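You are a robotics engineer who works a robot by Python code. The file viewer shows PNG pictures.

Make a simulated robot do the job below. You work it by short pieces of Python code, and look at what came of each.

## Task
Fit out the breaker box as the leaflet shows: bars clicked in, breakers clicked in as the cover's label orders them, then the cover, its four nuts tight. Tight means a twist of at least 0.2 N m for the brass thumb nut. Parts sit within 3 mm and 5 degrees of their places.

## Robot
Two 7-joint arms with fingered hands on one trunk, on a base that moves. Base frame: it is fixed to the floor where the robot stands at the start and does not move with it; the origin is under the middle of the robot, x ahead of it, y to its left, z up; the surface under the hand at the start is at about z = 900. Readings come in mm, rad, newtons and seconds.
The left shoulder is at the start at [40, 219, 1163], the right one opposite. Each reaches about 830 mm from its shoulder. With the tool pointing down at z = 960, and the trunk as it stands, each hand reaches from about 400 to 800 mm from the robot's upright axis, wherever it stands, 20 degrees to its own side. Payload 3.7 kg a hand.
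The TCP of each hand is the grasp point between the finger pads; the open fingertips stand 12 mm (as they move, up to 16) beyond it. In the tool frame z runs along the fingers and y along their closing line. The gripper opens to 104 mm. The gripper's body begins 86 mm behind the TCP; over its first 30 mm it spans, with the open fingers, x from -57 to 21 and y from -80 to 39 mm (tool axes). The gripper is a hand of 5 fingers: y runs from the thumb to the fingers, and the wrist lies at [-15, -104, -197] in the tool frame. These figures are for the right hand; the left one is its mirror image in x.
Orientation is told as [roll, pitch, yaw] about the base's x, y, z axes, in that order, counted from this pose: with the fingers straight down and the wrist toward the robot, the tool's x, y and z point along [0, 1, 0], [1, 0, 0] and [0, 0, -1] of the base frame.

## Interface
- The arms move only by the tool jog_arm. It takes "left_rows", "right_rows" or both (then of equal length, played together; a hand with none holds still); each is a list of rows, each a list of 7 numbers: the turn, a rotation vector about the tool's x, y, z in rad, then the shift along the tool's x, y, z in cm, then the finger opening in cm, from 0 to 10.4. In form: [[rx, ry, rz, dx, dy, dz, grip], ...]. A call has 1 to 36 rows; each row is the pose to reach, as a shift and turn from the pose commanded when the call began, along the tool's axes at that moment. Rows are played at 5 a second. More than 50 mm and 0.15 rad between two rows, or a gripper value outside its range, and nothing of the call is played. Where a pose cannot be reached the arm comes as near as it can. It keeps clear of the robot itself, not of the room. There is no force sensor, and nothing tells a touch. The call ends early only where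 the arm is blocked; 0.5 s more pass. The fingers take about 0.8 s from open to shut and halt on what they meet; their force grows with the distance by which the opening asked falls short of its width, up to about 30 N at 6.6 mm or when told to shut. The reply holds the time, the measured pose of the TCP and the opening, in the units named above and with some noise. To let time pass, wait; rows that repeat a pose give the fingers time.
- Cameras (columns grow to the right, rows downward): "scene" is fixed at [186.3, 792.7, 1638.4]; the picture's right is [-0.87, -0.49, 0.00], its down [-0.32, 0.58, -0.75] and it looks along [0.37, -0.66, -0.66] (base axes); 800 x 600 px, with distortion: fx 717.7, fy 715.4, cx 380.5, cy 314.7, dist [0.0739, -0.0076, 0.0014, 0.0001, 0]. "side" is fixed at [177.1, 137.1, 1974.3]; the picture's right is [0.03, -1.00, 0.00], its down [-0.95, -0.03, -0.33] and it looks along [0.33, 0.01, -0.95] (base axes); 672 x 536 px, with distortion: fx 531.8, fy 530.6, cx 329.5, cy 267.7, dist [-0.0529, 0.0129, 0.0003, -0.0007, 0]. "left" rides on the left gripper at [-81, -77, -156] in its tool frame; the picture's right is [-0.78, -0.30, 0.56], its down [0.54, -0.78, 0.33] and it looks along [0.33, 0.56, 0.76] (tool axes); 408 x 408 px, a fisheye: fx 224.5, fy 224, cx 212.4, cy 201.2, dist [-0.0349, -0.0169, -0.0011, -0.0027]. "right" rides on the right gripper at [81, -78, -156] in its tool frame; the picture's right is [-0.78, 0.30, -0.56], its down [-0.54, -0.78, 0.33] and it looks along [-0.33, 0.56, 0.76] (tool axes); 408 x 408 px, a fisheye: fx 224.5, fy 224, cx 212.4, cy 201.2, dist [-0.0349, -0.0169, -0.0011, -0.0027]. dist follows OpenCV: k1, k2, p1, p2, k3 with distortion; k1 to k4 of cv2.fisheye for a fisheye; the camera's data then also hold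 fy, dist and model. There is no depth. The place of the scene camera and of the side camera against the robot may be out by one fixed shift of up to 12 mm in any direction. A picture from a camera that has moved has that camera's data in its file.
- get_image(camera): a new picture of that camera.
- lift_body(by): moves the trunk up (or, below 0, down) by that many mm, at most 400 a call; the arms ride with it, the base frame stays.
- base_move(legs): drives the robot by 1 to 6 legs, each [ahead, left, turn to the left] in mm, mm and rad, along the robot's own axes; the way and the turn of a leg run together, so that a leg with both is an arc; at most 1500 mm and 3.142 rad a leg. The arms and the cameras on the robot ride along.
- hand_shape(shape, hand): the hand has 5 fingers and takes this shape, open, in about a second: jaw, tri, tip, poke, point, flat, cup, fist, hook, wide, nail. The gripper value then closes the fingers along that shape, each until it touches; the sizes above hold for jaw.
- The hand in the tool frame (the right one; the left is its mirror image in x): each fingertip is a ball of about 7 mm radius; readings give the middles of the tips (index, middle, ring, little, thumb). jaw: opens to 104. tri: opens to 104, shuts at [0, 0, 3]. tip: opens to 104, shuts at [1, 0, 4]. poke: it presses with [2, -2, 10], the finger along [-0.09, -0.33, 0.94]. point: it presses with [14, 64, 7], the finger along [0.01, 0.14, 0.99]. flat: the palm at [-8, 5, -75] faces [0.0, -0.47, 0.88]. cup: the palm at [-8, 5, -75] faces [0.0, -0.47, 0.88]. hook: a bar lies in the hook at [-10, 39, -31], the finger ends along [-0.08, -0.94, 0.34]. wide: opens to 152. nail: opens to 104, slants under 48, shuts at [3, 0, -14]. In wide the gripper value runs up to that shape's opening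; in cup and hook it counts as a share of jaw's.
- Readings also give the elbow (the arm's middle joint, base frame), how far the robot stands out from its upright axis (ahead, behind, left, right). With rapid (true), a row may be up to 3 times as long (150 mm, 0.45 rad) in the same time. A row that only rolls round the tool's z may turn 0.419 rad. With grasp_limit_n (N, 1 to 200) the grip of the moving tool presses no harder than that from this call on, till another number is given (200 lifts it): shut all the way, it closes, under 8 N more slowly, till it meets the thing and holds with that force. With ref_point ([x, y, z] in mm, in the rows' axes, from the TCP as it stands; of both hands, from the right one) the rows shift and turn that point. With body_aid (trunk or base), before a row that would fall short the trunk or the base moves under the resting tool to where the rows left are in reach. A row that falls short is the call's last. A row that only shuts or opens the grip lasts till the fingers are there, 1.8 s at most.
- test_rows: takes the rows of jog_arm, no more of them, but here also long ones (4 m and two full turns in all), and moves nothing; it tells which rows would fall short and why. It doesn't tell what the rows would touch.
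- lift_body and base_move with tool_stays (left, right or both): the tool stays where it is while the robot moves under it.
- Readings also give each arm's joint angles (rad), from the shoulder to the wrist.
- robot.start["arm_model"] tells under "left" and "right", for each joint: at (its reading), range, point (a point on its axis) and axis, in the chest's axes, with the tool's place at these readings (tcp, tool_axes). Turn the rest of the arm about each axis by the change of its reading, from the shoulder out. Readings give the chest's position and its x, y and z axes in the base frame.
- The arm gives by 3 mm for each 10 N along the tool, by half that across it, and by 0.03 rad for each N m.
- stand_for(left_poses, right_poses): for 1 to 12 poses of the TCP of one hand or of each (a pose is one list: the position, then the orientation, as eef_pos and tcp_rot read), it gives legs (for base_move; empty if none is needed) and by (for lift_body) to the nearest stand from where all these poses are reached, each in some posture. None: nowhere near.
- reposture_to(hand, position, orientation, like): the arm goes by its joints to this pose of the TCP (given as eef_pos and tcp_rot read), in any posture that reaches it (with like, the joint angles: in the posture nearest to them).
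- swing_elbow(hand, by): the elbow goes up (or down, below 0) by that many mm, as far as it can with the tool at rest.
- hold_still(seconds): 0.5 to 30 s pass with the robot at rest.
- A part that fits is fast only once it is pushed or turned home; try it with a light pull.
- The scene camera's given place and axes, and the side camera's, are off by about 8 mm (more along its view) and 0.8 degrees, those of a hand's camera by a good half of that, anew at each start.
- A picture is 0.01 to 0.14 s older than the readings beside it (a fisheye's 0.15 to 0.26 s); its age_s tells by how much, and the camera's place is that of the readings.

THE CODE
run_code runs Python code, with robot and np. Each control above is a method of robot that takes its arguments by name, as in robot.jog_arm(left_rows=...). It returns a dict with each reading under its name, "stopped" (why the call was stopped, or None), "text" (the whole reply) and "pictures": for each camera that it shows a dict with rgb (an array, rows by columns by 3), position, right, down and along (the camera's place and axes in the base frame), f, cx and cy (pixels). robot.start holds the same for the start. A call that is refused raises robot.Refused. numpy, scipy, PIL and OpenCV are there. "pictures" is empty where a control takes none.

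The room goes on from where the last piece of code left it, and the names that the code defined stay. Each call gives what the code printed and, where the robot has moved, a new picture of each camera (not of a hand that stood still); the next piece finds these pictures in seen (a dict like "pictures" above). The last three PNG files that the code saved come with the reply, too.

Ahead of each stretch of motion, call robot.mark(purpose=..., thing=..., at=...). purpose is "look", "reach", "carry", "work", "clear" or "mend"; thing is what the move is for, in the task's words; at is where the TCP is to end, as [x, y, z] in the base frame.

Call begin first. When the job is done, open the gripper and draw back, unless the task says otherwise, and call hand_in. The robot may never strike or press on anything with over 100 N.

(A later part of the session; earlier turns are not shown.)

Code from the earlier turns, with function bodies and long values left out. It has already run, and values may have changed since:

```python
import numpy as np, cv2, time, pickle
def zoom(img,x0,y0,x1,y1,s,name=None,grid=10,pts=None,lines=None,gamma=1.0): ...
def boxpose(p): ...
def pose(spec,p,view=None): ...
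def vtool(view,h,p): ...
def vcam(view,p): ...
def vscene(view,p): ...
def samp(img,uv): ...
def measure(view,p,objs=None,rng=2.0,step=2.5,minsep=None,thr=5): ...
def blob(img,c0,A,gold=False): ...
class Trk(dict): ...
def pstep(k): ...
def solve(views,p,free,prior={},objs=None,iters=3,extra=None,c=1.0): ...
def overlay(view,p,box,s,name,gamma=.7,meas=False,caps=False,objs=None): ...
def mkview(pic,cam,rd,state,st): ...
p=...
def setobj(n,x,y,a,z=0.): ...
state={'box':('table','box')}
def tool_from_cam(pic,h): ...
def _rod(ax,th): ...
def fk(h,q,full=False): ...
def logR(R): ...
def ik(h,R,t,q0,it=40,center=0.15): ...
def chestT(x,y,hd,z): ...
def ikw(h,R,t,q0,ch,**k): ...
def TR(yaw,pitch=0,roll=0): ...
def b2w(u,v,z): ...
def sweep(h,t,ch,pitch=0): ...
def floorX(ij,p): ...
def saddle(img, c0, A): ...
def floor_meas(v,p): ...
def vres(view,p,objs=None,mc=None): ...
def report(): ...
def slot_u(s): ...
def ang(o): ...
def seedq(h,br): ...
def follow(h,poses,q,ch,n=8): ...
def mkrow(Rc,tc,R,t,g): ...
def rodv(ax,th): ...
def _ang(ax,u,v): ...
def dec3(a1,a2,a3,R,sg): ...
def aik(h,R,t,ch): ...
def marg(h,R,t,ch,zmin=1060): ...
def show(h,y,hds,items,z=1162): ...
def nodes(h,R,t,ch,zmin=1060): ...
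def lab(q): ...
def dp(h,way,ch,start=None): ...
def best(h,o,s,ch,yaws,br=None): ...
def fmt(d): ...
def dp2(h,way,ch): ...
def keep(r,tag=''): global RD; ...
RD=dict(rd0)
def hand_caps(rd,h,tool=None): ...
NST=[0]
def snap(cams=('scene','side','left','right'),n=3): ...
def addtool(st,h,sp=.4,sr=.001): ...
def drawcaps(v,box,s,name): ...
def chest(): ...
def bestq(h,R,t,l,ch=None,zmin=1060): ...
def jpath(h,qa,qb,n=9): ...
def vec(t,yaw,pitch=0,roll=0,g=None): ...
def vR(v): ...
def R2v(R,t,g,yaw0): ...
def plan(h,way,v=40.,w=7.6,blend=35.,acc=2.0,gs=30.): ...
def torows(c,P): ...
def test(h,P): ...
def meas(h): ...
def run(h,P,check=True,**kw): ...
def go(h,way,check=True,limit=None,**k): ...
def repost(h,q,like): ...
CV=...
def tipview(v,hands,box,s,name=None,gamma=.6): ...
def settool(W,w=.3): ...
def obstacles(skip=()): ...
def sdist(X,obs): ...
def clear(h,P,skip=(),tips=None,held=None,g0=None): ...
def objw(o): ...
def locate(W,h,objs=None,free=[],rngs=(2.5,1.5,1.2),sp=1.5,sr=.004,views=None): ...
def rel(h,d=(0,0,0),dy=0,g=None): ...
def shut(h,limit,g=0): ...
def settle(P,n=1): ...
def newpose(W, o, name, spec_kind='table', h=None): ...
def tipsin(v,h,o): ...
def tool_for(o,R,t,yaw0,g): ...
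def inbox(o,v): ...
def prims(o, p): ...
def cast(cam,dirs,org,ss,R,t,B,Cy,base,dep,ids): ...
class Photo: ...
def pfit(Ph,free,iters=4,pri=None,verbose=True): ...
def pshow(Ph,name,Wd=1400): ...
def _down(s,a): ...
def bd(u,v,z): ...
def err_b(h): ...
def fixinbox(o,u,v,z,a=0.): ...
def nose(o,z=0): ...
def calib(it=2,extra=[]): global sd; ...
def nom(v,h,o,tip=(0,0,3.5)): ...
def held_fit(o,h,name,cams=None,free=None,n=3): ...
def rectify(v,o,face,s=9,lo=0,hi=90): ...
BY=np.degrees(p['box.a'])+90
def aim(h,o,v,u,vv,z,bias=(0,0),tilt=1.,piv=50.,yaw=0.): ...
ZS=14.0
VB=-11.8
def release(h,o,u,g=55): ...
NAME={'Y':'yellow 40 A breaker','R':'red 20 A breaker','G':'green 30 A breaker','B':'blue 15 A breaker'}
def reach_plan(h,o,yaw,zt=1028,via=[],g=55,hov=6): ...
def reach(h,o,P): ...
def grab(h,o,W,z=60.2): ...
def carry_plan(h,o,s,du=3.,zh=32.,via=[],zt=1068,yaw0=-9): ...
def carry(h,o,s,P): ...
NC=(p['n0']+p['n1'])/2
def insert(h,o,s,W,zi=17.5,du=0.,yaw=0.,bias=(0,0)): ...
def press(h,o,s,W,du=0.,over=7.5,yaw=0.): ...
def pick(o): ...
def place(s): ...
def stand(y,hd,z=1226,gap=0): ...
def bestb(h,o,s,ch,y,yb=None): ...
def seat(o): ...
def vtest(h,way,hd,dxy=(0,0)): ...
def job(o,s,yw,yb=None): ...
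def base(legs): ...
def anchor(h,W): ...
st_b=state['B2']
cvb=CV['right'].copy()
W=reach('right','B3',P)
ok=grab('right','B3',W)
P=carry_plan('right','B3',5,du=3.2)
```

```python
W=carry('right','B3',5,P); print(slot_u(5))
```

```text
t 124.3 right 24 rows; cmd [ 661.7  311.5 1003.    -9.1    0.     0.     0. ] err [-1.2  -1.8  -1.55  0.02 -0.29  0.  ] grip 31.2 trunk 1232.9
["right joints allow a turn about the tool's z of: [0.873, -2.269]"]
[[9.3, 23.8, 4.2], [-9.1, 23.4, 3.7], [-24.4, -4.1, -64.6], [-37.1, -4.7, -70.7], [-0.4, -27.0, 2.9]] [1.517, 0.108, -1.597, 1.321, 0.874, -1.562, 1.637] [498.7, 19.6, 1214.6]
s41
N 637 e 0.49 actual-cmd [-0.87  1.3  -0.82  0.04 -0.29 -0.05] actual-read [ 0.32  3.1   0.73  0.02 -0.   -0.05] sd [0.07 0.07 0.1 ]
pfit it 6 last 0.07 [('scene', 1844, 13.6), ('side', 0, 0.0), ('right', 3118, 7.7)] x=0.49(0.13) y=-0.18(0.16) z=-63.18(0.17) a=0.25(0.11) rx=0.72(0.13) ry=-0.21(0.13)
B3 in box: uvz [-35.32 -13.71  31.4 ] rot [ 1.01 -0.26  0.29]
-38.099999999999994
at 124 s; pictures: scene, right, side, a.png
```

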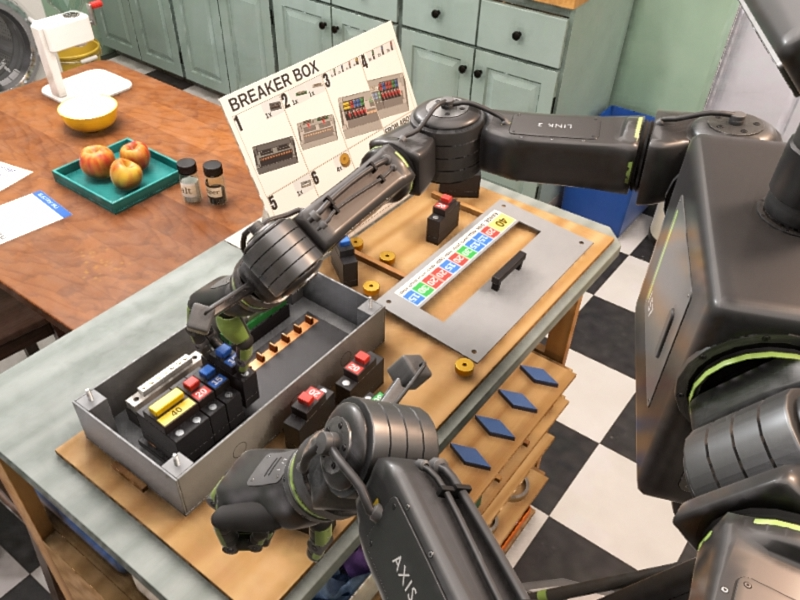

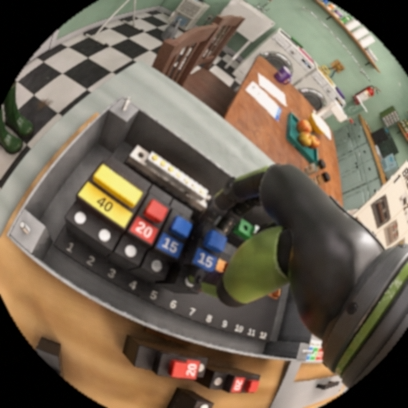

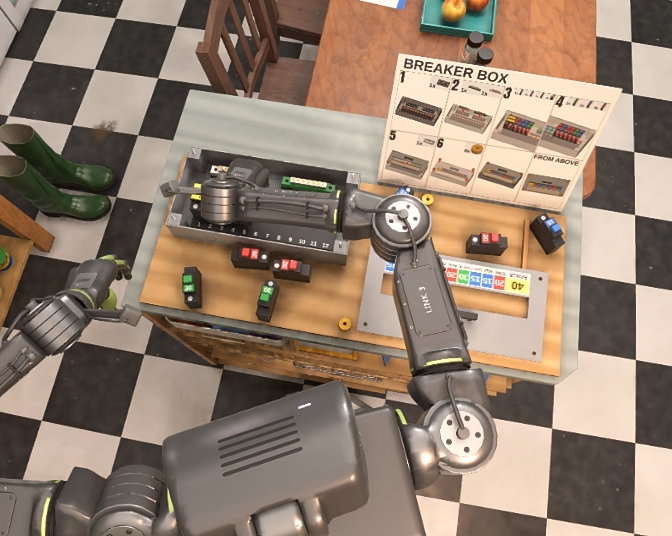

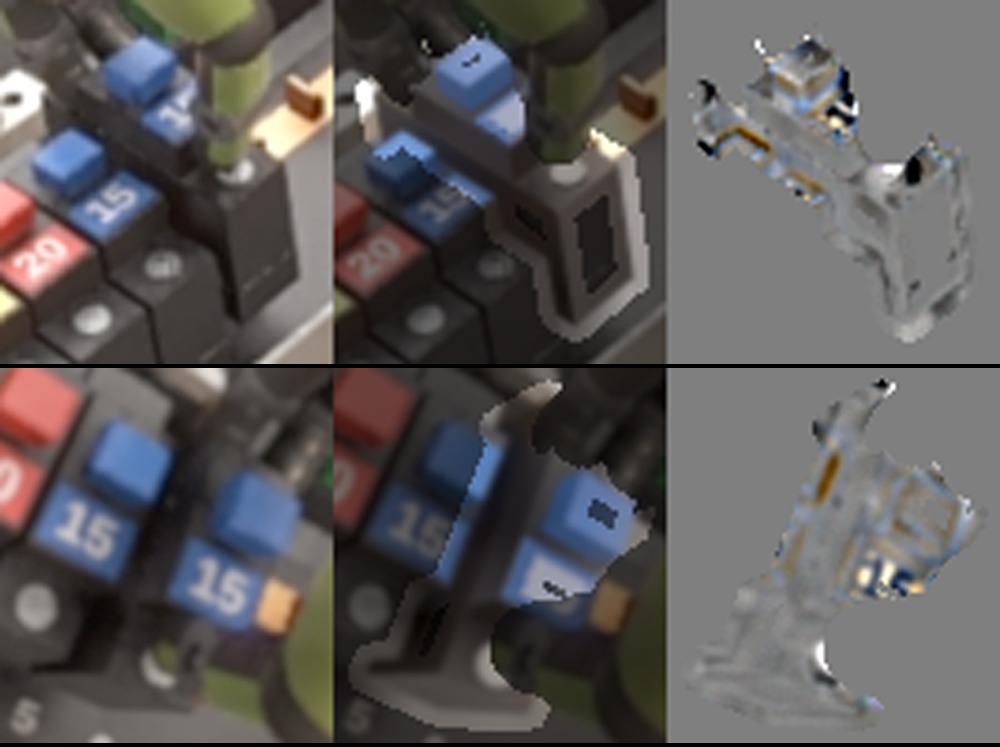

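```python
def refit(o,W,cams=None):
    n=state[o][1]; ks=[n+'.'+k for k in('x','y','z','a','rx','ry')]
    Ph=[Photo(W[c],[o],p) for c in (cams or W)]; pfit(Ph,ks,7); return Ph
Ph=refit('B2',W)
W=insert('right','B3',5,W,du=.2)
overlay(W['right'],p,(100,100,340,340),4,'a.png')
```

```text
pfit it 6 last 0.03 [('scene', 1933, 9.5), ('side', 0, 0.0), ('right', 3444, 6.1)] x=-63.38(0.12) y=-11.69(0.09) z=14.24(0.09) a=0.49(0.08) rx=0.56(0.09) ry=-0.00(0.11)
corr [ 3.36  1.78 -2.93 -0.29  1.01  0.25  0.  ]
t 125.7 right 7 rows; cmd [665.1 313.3 989.1  -9.4   1.    0.3   0. ] err [ 1.15 -0.78 -0.71 -0.03  0.08 -0.25] grip 31.2 trunk 1232.9
["right joints allow a turn about the tool's z of: [0.873, -2.269]"]
[ 0.59  1.25 -0.71]
s42
N 846 e 0.47 actual-cmd [-0.67 -0.27 -0.22 -0.13 -0.06 -0.26] actual-read [-1.81  0.51  0.49 -0.1  -0.14 -0.01] sd [0.04 0.05 0.07]
pfit it 6 last 0.21 [('side', 0, 0.0), ('scene', 1509, 17.8), ('right', 2634, 7.8)] x=-1.70(0.21) y=0.24(0.21) z=-63.29(0.19) a=0.73(0.19) rx=1.16(0.21) ry=1.38(0.19)
B3 in box: uvz [-38.32 -11.17  17.96] rot [0.21 1.39 0.3 ]
at 126 s; pictures: scene, right, side, a.png
```

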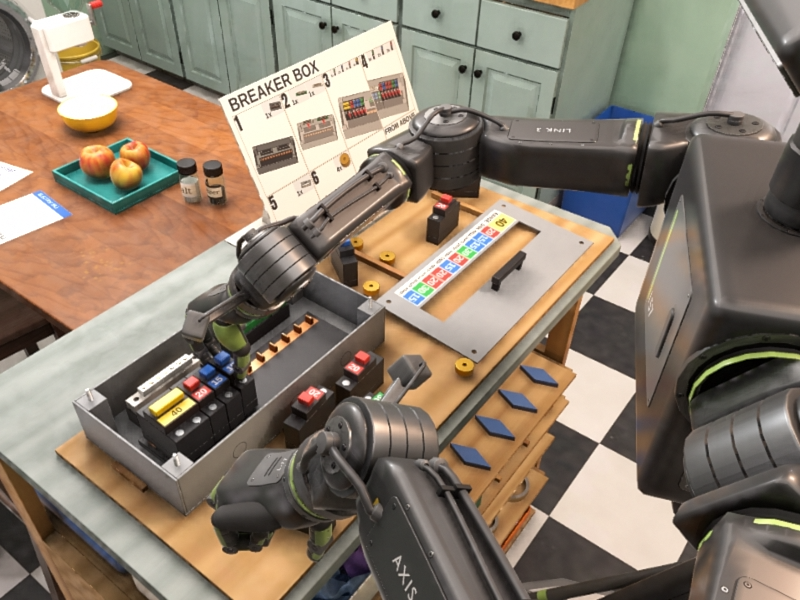

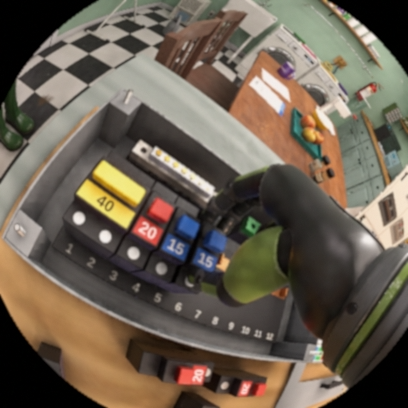

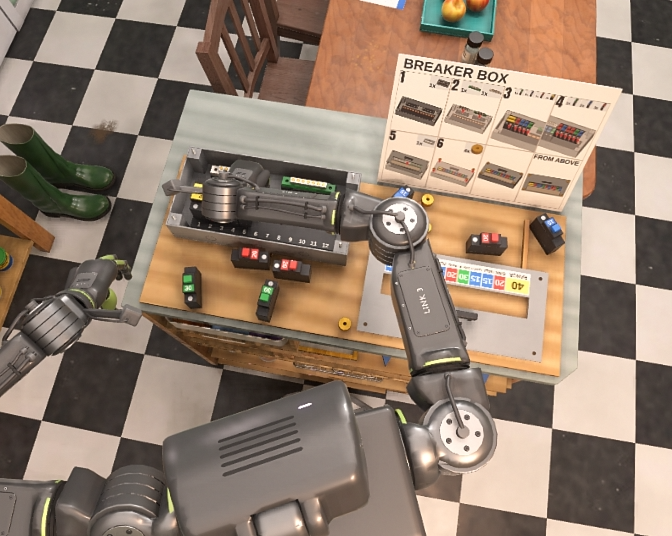

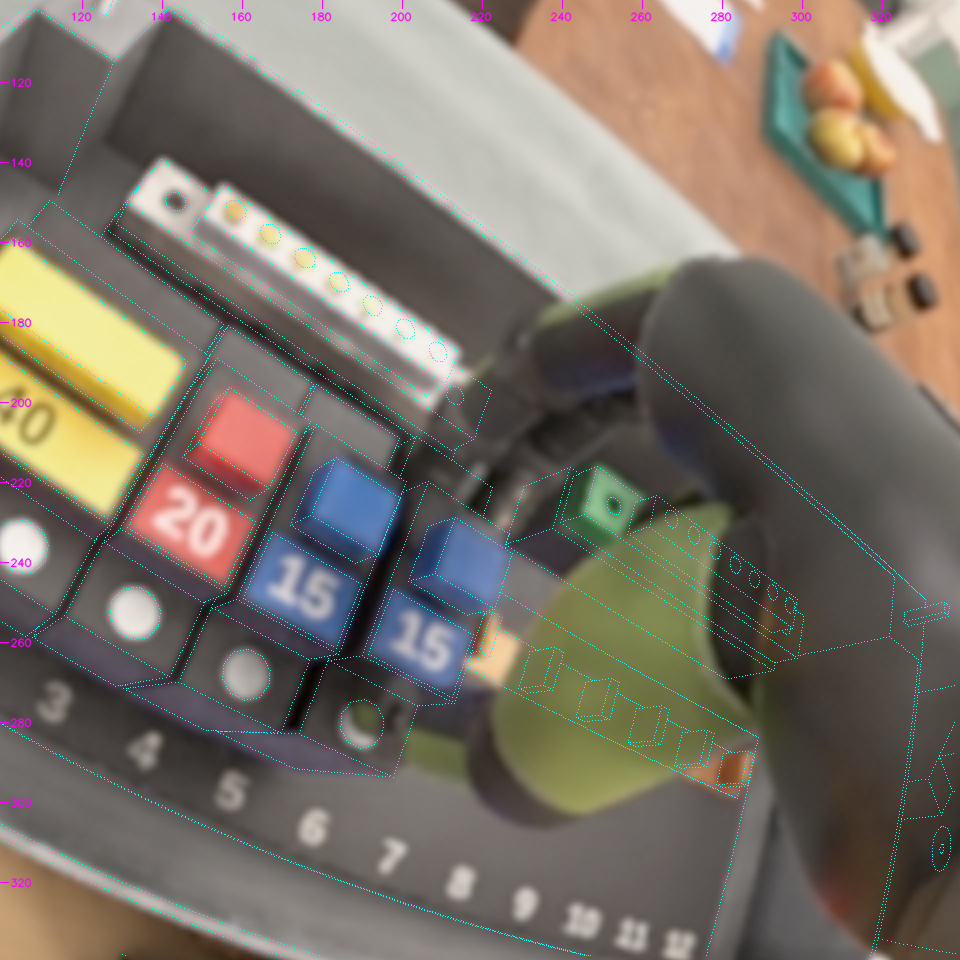

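```python
def refit_held(o,h,W,ref):
    n=state[o][1]
    for k in('x','y','z','a','rx','ry'): p[n+'.'+k]=p[ref+'.'+k]
    inbox(o,W[h])
    Ph=[Photo(W[c],[o],p,capscale=1.05 if c==h else .9) for c in W]
    pfit(Ph,[n+'.'+k for k in('x','y','z','a')],7); inbox(o,W[h]); return Ph
print([k for k in p if k.startswith('B3H') and k.endswith('.x')],state['B3'])
Ph=refit_held('B3','right',W,'B3H40'); pshow(Ph,'a.png',1000)
```

```text
['B3H0.x', 'B3H40.x', 'B3H41.x'] ('hand', 'B3H41', 'right')
B3 in box: uvz [-36.14 -11.59  18.08] rot [-0.23 -0.21 -0.17]
pfit it 6 last 0.03 [('side', 0, 0.0), ('scene', 1508, 18.0), ('right', 2641, 7.8)] x=0.23(0.10) y=-0.08(0.09) z=-63.49(0.13) a=-0.29(0.16)
B3 in box: uvz [-36.39 -11.5   17.77] rot [-0.23 -0.22 -0.7 ]
at 126 s; pictures: a.png
```

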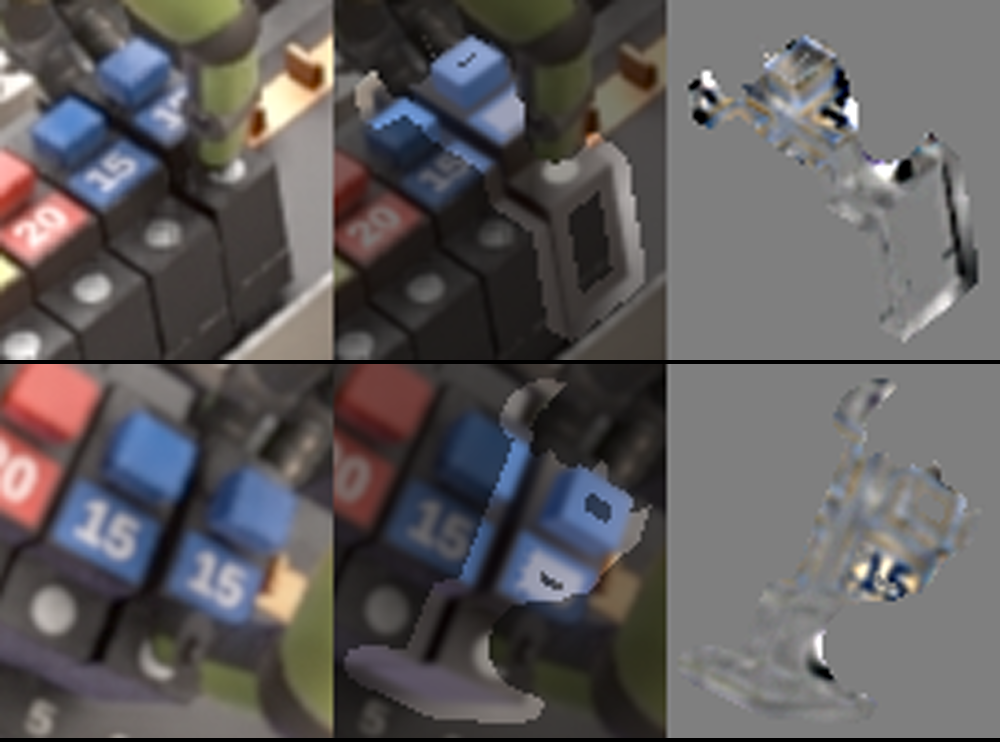

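```python
W,ok=press('right','B3',5,W,du=.2,yaw=-.5); print(ok)
```

```text
corr [ -0.3    0.63  -1.   -27.94  -0.12   0.11   0.  ]
t 130.6 right 24 rows; cmd [664.8 313.9 977.9 -37.3   0.9   0.4   0. ] err [ 0.84 -0.71  8.95  1.61 -0.78  0.38] grip 28.0 trunk 1230.5
["right joints allow a turn about the tool's z of: [0.349, -2.618]"]
pressed [0.57 0.94 8.95]
s43
N 542 e 0.50 actual-cmd [ 1.15  0.74  8.77  1.65 -0.78  0.53] actual-read [ 0.31  1.45 -0.18  0.04  0.    0.15] sd [0.05 0.06 0.1 ]
hand height over board 78.97, push 29.2 N
NOT AT SEAT?
False
at 131 s; pictures: scene, right, side
```

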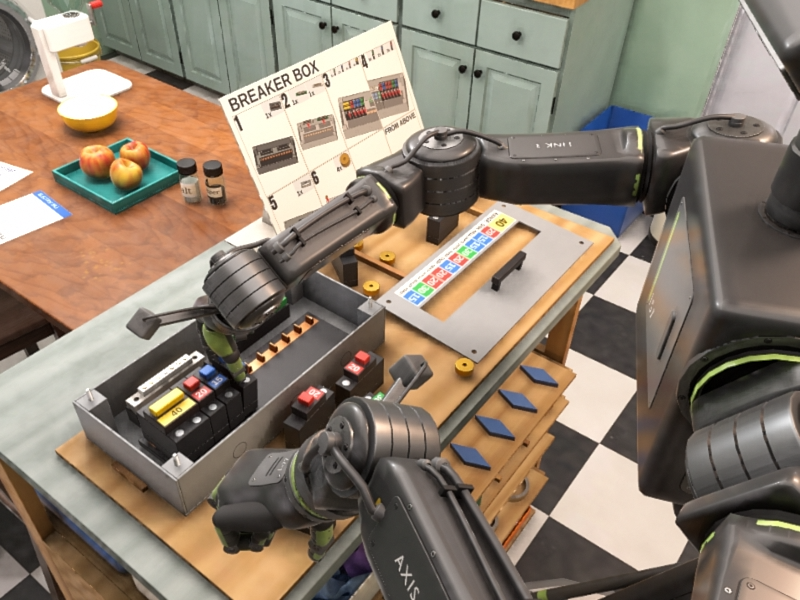

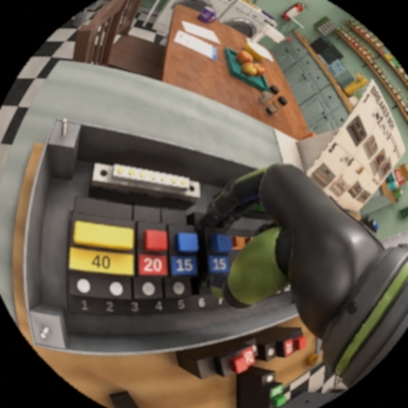

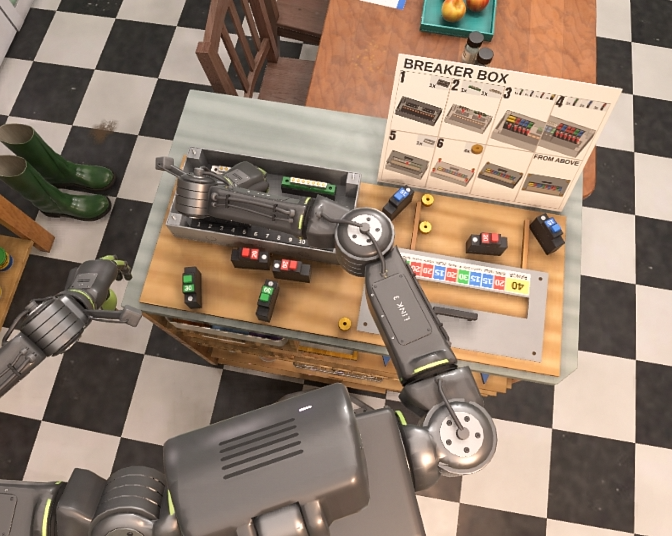

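```python
print(RD['right_fingertips'])
W=snap(('scene','side','right'),4); settool(W); a=locate(W,'right',objs=[k for k in state if k!='B3'])
stH=state['B3']
ks=fixinbox('B3',slot_u(5),VB,16.)
for v in W.values(): v['state']['B3']=state['B3']
overlay(W['right'],p,(130,180,290,340),6,'a.png')
overlay(W['scene'],p,(160,330,290,450),7,'b.png')
zoom(W['right']['rgb'],130,180,290,340,6,'c.png',gamma=.5)
```

```text
[[8.3, 19.7, 3.4], [-7.9, 26.4, 4.1], [-24.4, -4.1, -64.6], [-37.1, -4.7, -70.7], [-12.2, -26.0, 1.0]]
s44
N 539 e 0.50 actual-cmd [ 1.15  0.74  8.76  1.65 -0.78  0.53] actual-read [ 0.31  1.45 -0.19  0.04  0.01  0.15] sd [0.05 0.06 0.1 ]
at 131 s; pictures: a.png, b.png, c.png
```

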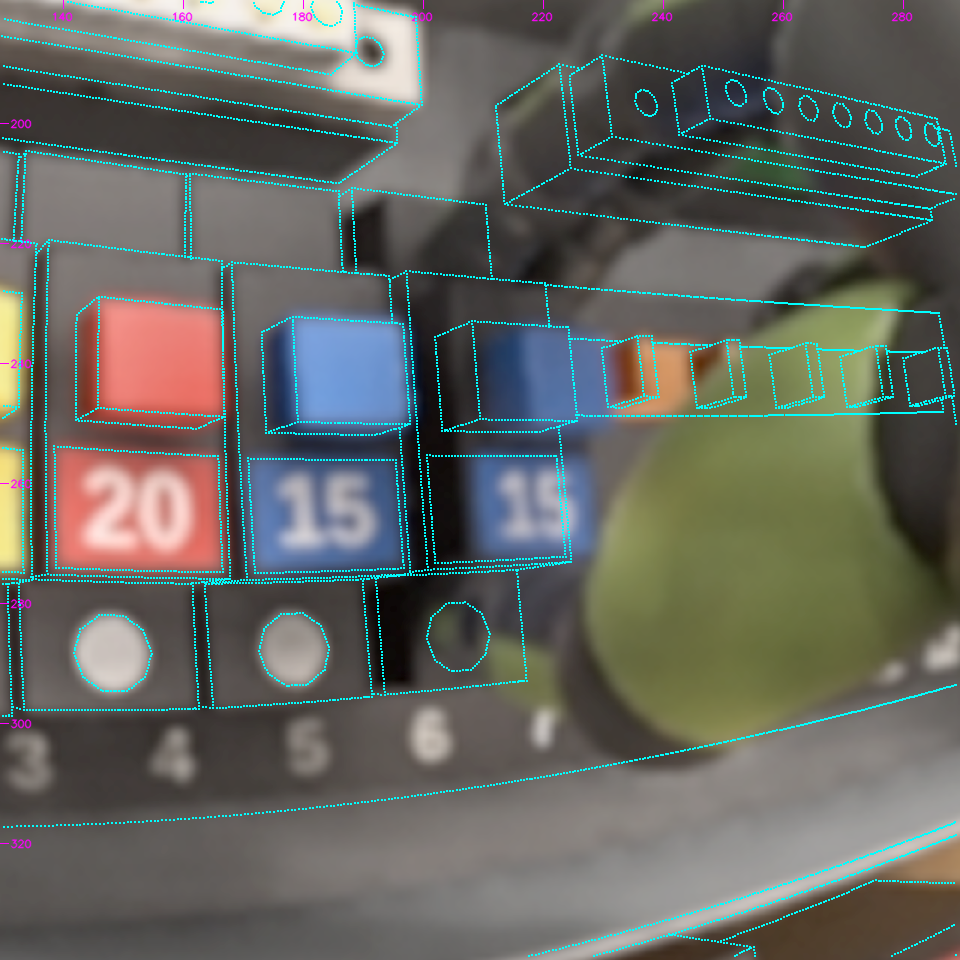

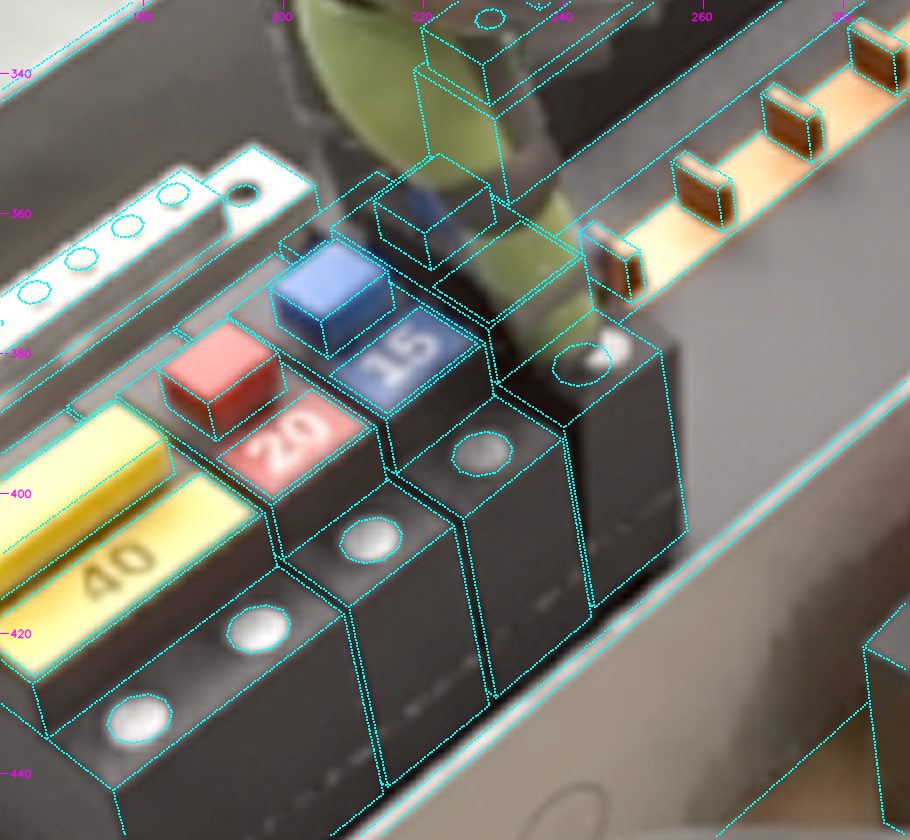

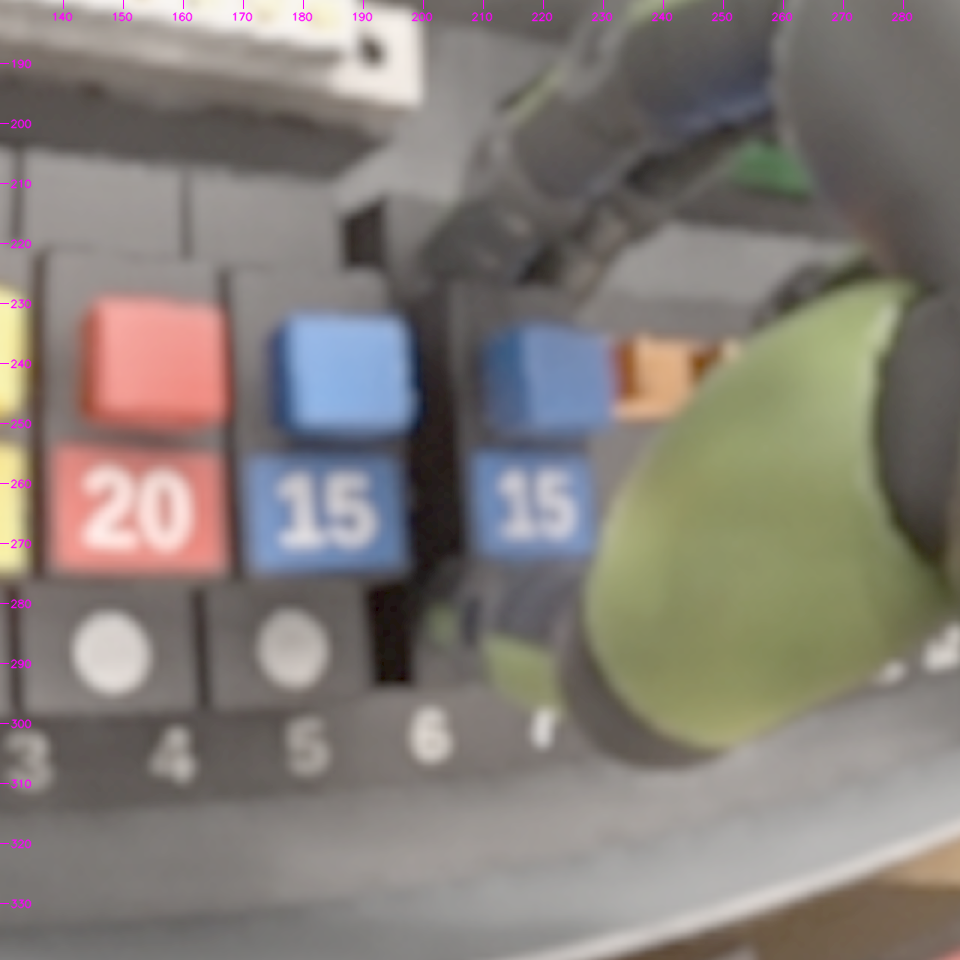

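```python
p['B3F.ry']=np.radians(7); p['B3F.x']=slot_u(5)-1; p['B3F.z']=16.
Ph=[Photo(W[c],['B3'],p,capscale=1.05 if c=='right' else .8) for c in ('scene','right')]
pfit(Ph,ks,10); pfit(Ph,ks,10); pshow(Ph,'a.png',1200)
overlay(W['right'],p,(130,180,290,340),6,'b.png')
overlay(W['scene'],p,(160,330,290,450),7,'c.png')
Rt,tt=vtool(W['right'],'right',p); Rb,tb=pose(state['B3'],p)
print([ (Rb.T@(tt+Rt@np.array(t)-tb)).round(1) for t in np.array(RD['right_fingertips'])[[0,1,4]]])
Rb,tb=boxpose(p)
print([ (Rb.T@(tt+Rt@np.array(t)-tb)).round(1) for t in np.array(RD['right_fingertips'])[[0,1,4]]])
```

```text
pfit it 6 last 0.04 [('scene', 1456, 13.7), ('right', 2268, 6.3)] x=-39.18(0.18) y=-12.20(0.20) z=15.89(0.15) a=-0.47(0.15) rx=-0.32(0.19) ry=7.29(0.18)
pfit it 0 last 0.03 [('scene', 1457, 13.7), ('right', 2268, 6.3)] x=-39.18(0.18) y=-12.17(0.19) z=15.87(0.15) a=-0.46(0.14) rx=-0.30(0.19) ry=7.32(0.19)
[array([-5.8, 24.1, 59.7]), array([11.7, 23. , 60.9]), array([ -7.7, -26. ,  61.3])]
[array([-37.1,  12.2,  75.7]), array([-19.7,  11. ,  74.7]), array([-39.2, -37.8,  77.8])]
at 131 s; pictures: a.png, b.png, c.png
```

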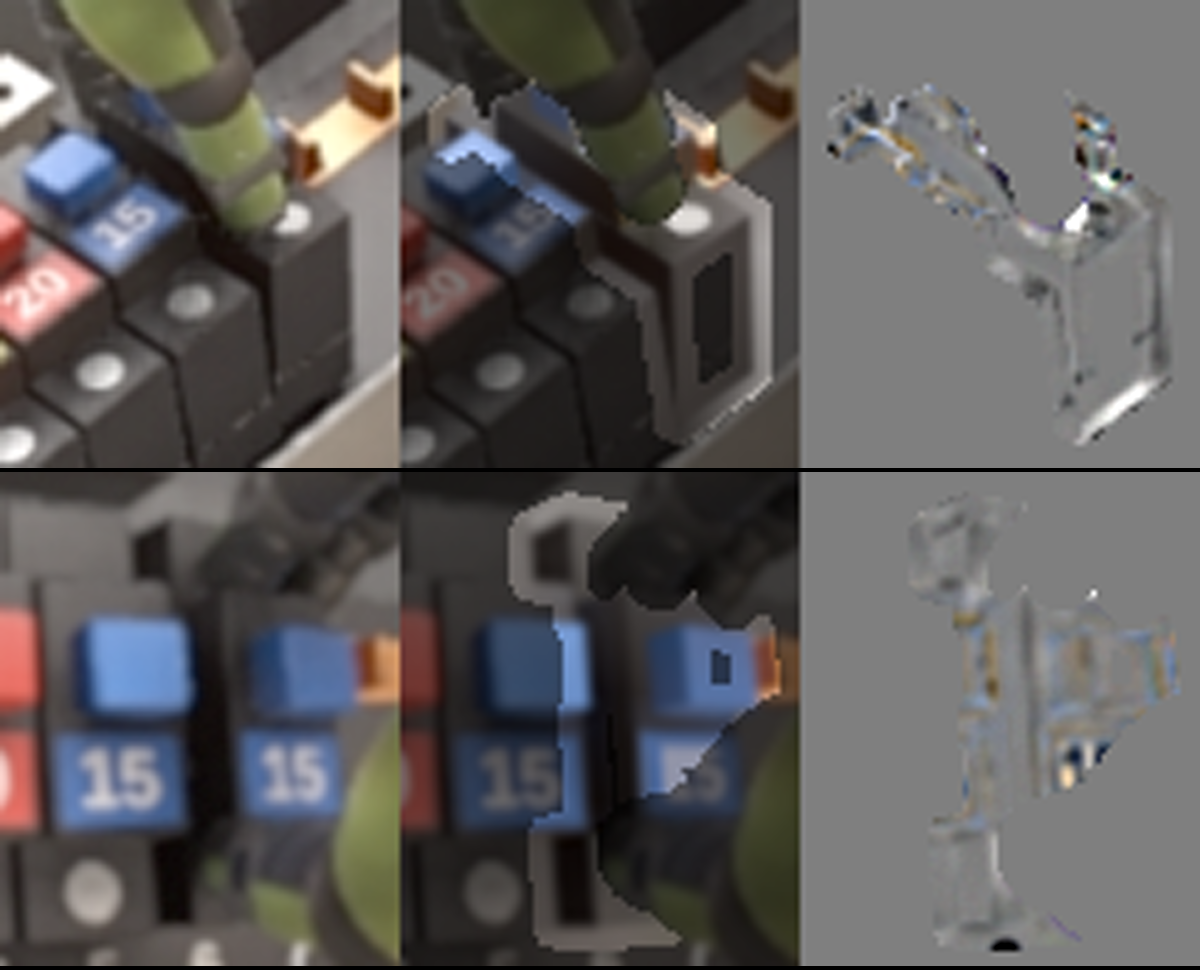

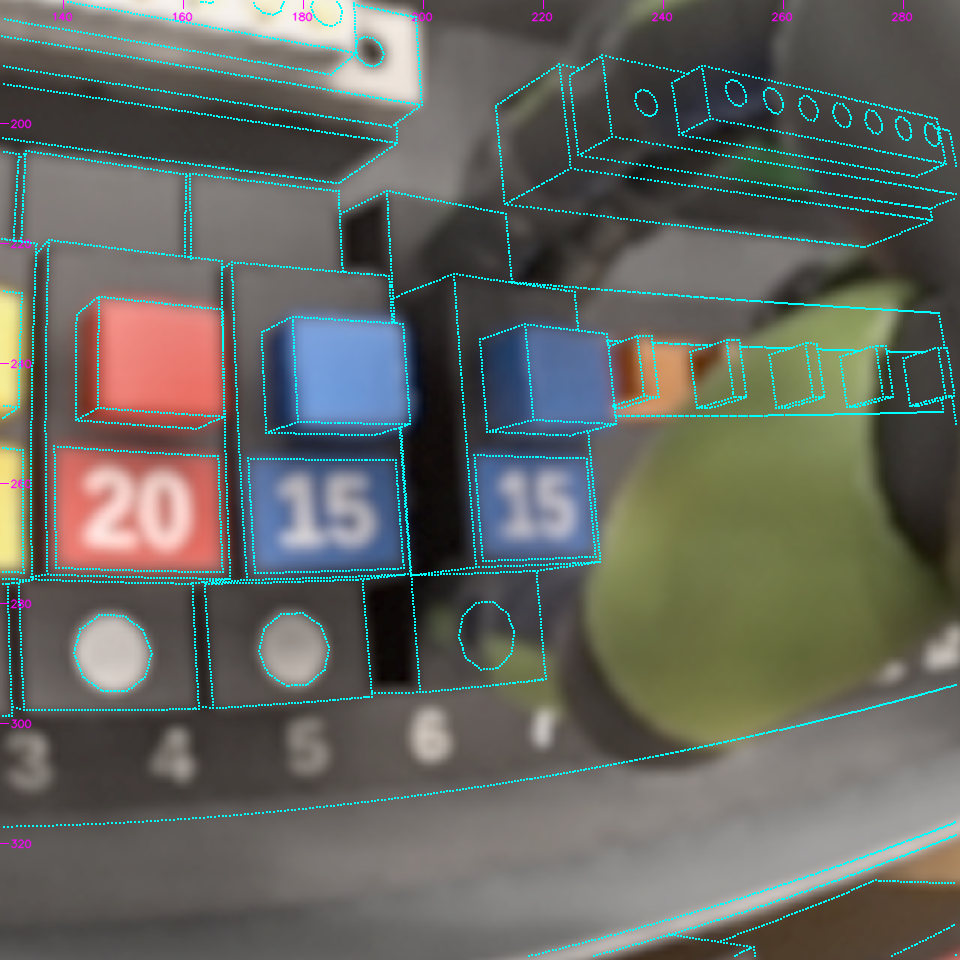

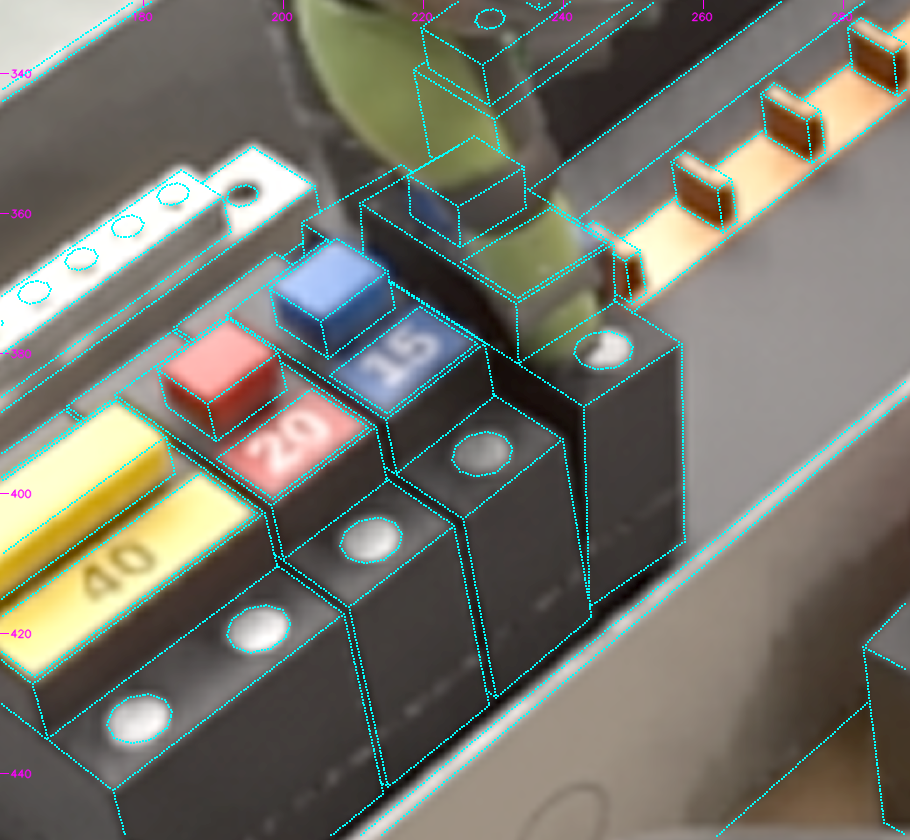

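```python
robot.mark(purpose='mend',thing=NAME['B']+': stand it upright in slot 5',at=[float(x) for x in b2w(slot_u(5),VB,ZS+66).round()])
q=CV['right'].copy(); q[2]+=8.8; q[3]+=1.6; q[4]-=.8; q[5]+=.4
q2=q.copy(); q2[6]=58; q2[2]+=1
run('right',[ (CV['right']+q)/2,q,q2],check=False)
q3=vec(b2w(slot_u(5)+.3,VB,ZS+63.7+4)-np.array([-.7,0,-.2]),BY,0,0,58)
P=settle(plan('right',[q3],w=8),1); run('right',P)
W=snap(('scene','side','right'),4); settool(W); a=locate(W,'right',objs=[k for k in state if k!='B3'])
overlay(W['right'],p,(130,180,290,340),6,'b.png')
overlay(W['scene'],p,(160,330,290,450),7,'c.png'); print(RD['right_fingertips'])
```

```text
t 131.7 right 3 rows; cmd [664.8 313.9 987.7 -35.7   0.1   0.8  58. ] err [-2.36 -0.41 -0.35  0.3  -0.15 -0.08] grip 44.5 trunk 1229.8
["right joints allow a turn about the tool's z of: [0.524, -2.618]"]
t 133.3 right 7 rows; cmd [663.9 314.4 989.5  -9.1   0.    0.   58. ] err [ 0.05 -0.1   1.15 -0.11  0.11 -0.17] grip 57.9 trunk 1229.9
["right joints allow a turn about the tool's z of: [0.873, -2.269]"]
s45
N 764 e 0.46 actual-cmd [-0.83  0.36 -0.67 -0.27  0.05 -0.12] actual-read [-0.87  0.46 -1.83 -0.17 -0.07  0.06] sd [0.05 0.05 0.08]
[[8.6, 36.2, 4.1], [-8.5, 37.1, 4.4], [-25.2, -7.2, -55.0], [-35.9, -8.0, -61.7], [-0.1, -36.6, 3.0]]
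at 133 s; pictures: scene, right, side, b.png, c.png
```

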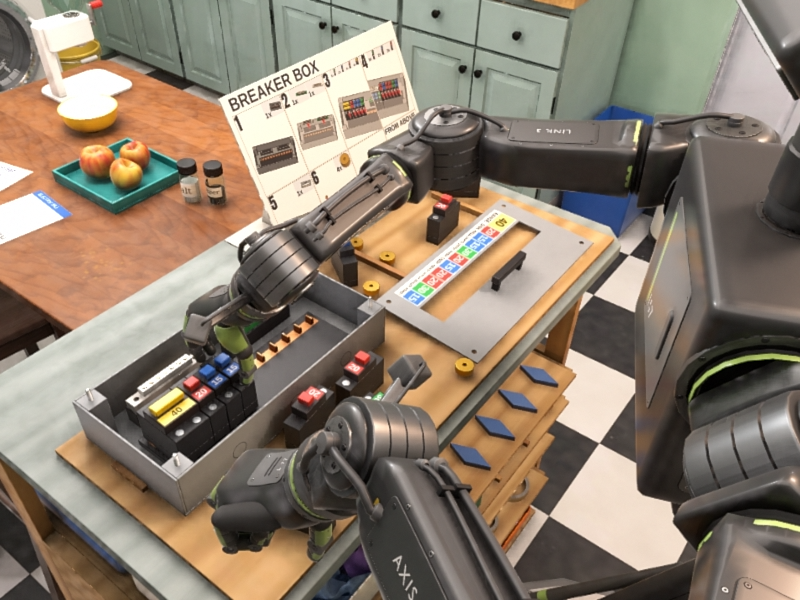

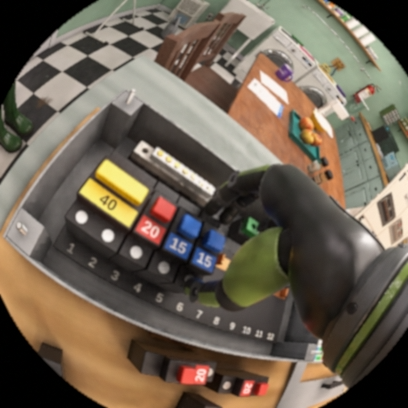

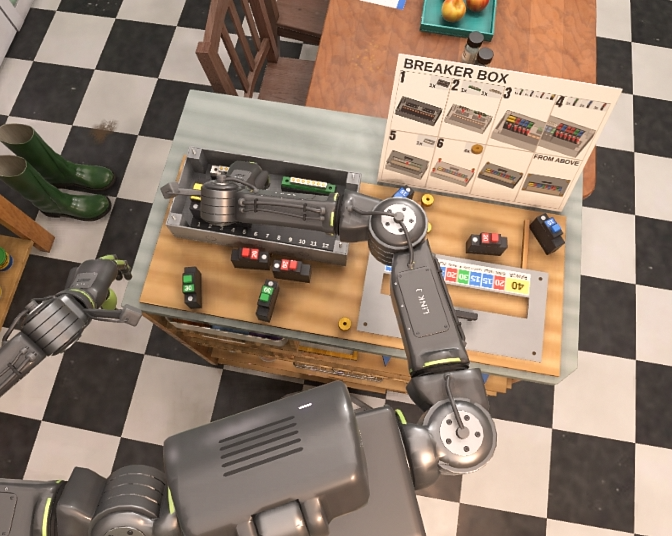

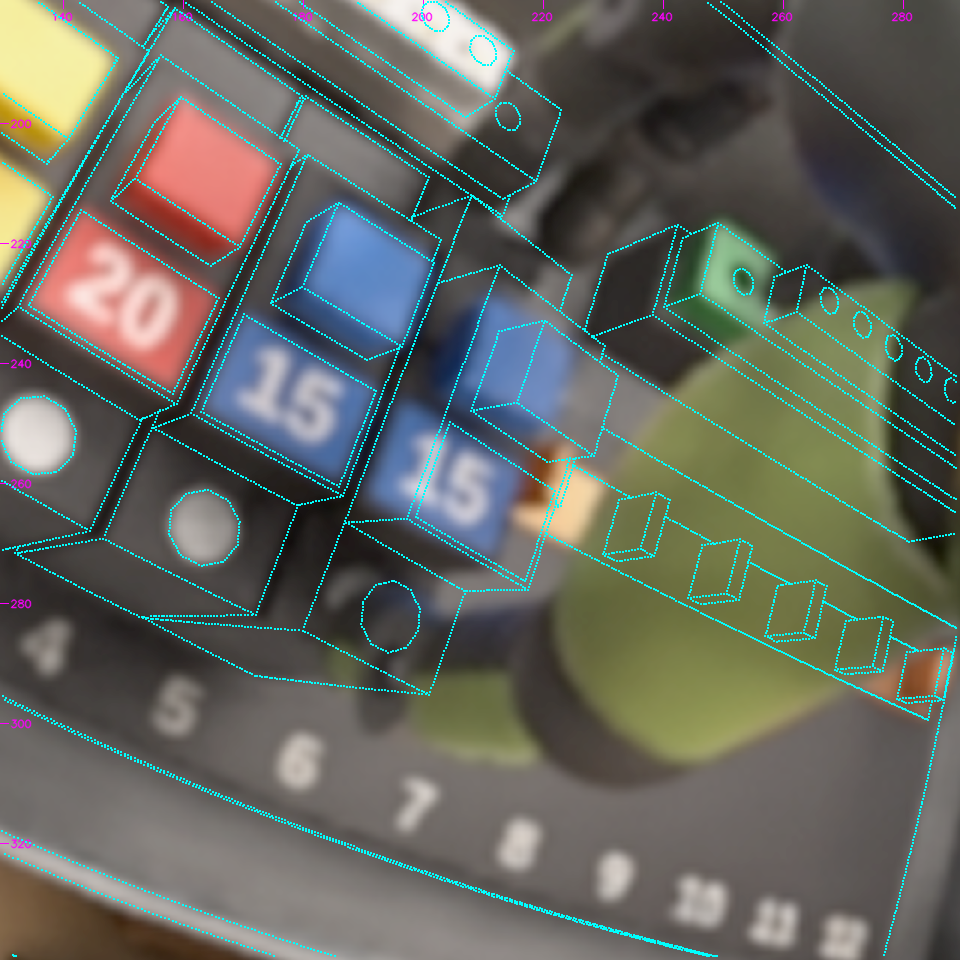

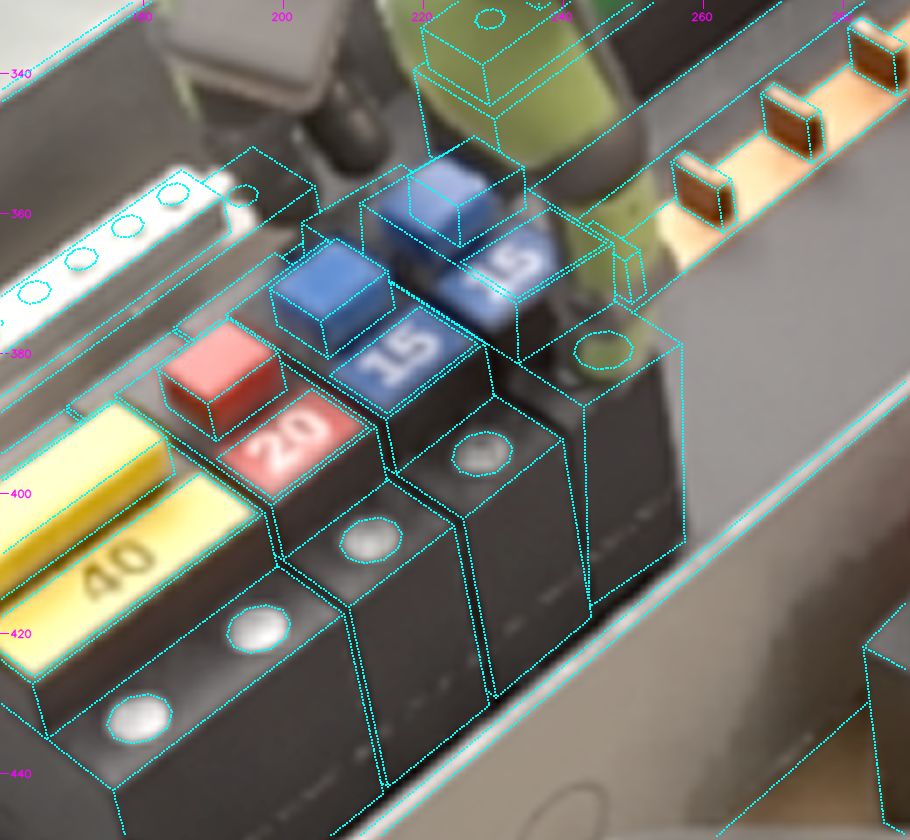

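```python
p['B3F.ry']=0.; p['B3F.x']=slot_u(5); p['B3F.z']=15.
Ph=[Photo(W[c],['B3'],p,capscale=1.05 if c=='right' else .8) for c in ('scene','right')]
pfit(Ph,ks,10); pshow(Ph,'a.png',1200); print(nom(W['right'],'right','B3')[:2],NC)
for o in('Y','R1','B2'): refit(o,W,('scene','right'))
```

```text
pfit it 9 last 0.07 [('scene', 1564, 13.1), ('right', 2639, 8.0)] x=-38.73(0.17) y=-11.88(0.18) z=15.22(0.17) a=0.38(0.17) rx=0.21(0.15) ry=0.57(0.15)
(array([-0.02,  0.12, 62.51]), np.float64(-0.6373653700482457)) 0.20596091442558517
pfit it 5 last 0.03 [('scene', 3719, 12.8), ('right', 6539, 6.5)] x=-126.79(0.07) y=-11.64(0.07) z=14.54(0.05) a=-1.38(0.04) rx=0.48(0.06) ry=-0.11(0.07)
pfit it 3 last 0.04 [('scene', 1970, 11.7), ('right', 3959, 7.0)] x=-88.86(0.13) y=-11.70(0.12) z=14.33(0.10) a=-0.64(0.07) rx=0.52(0.10) ry=-0.02(0.13)
pfit it 6 last 0.04 [('scene', 1935, 9.5), ('right', 3767, 6.8)] x=-63.40(0.11) y=-11.81(0.10) z=14.30(0.08) a=0.74(0.09) rx=0.44(0.09) ry=-0.00(0.11)
at 133 s; pictures: a.png
```

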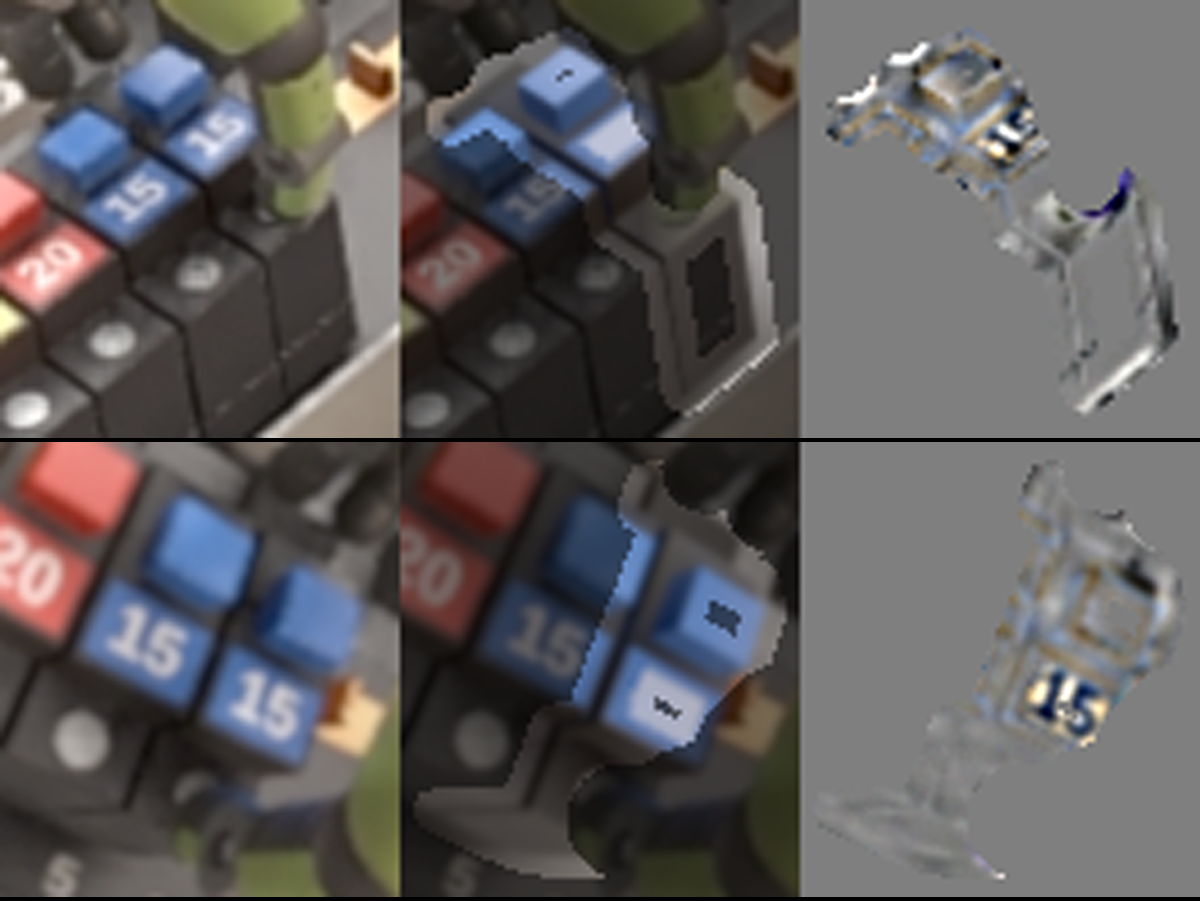

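```python
_aim=aim
def aim(h,o,v,u,vv,z,bias=(0,0),tilt=1.,piv=50.,yaw=0.,lim=(9,4)):
    q=_aim(h,o,v,u,vv,z,bias,tilt,piv,np.radians(yaw)); d=q-CV[h]
    assert np.abs(d[:3]).max()<lim[0] and np.abs(d[3:6]).max()<lim[1],d
    return q
robot.mark(purpose='mend',thing=NAME['B']+': grip anew',at=[float(x) for x in b2w(slot_u(5),VB,ZS+64.5).round()])
ok=grab('right','B3',W); print(ok)
W,a,ks,Ph=held_fit('B3','right','B3H%d'%NST[0],cams=('side','scene','right')); inbox('B3',W['right']); pshow(Ph,'a.png',1000)
```

```text
t 134.2 right 2 rows; cmd [663.9 314.4 987.2  -8.4   0.    0.   58. ] err [-0.74 -0.69 -0.23 -0.11  0.17 -0.06] grip 57.9 trunk 1229.9
["right joints allow a turn about the tool's z of: [0.873, -2.269]"]
t 135.5 right 1 rows; cmd [663.9 314.4 987.2  -8.4   0.    0.    0. ] err [-1.34 -1.09 -0.83 -0.23  0.17 -0.17] grip 36.5 trunk 1229.9
["right joints allow a turn about the tool's z of: [0.873, -2.269]"]
[[9.1, 24.7, 4.4], [-8.9, 24.8, 4.1], [-24.4, -7.1, -57.6], [-36.8, -7.7, -64.6], [-0.3, -26.3, 3.3]]
tip span 51.05
True
s46
N 760 e 0.48 actual-cmd [-1.14 -0.07 -0.57 -0.16  0.09 -0.18] actual-read [ 0.2   1.02  0.26  0.07 -0.08 -0.  ] sd [0.05 0.05 0.08]
pfit it 6 last 0.13 [('side', 0, 0.0), ('scene', 1417, 13.8), ('right', 2493, 7.8)] x=-1.63(0.18) y=-0.38(0.17) z=-63.61(0.16) a=-0.45(0.17) rx=-0.01(0.17) ry=1.19(0.17)
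B3 in box: uvz [-39.1  -12.63  15.41] rot [-0.11  1.02  0.04]
at 135 s; pictures: scene, right, side, a.png
```

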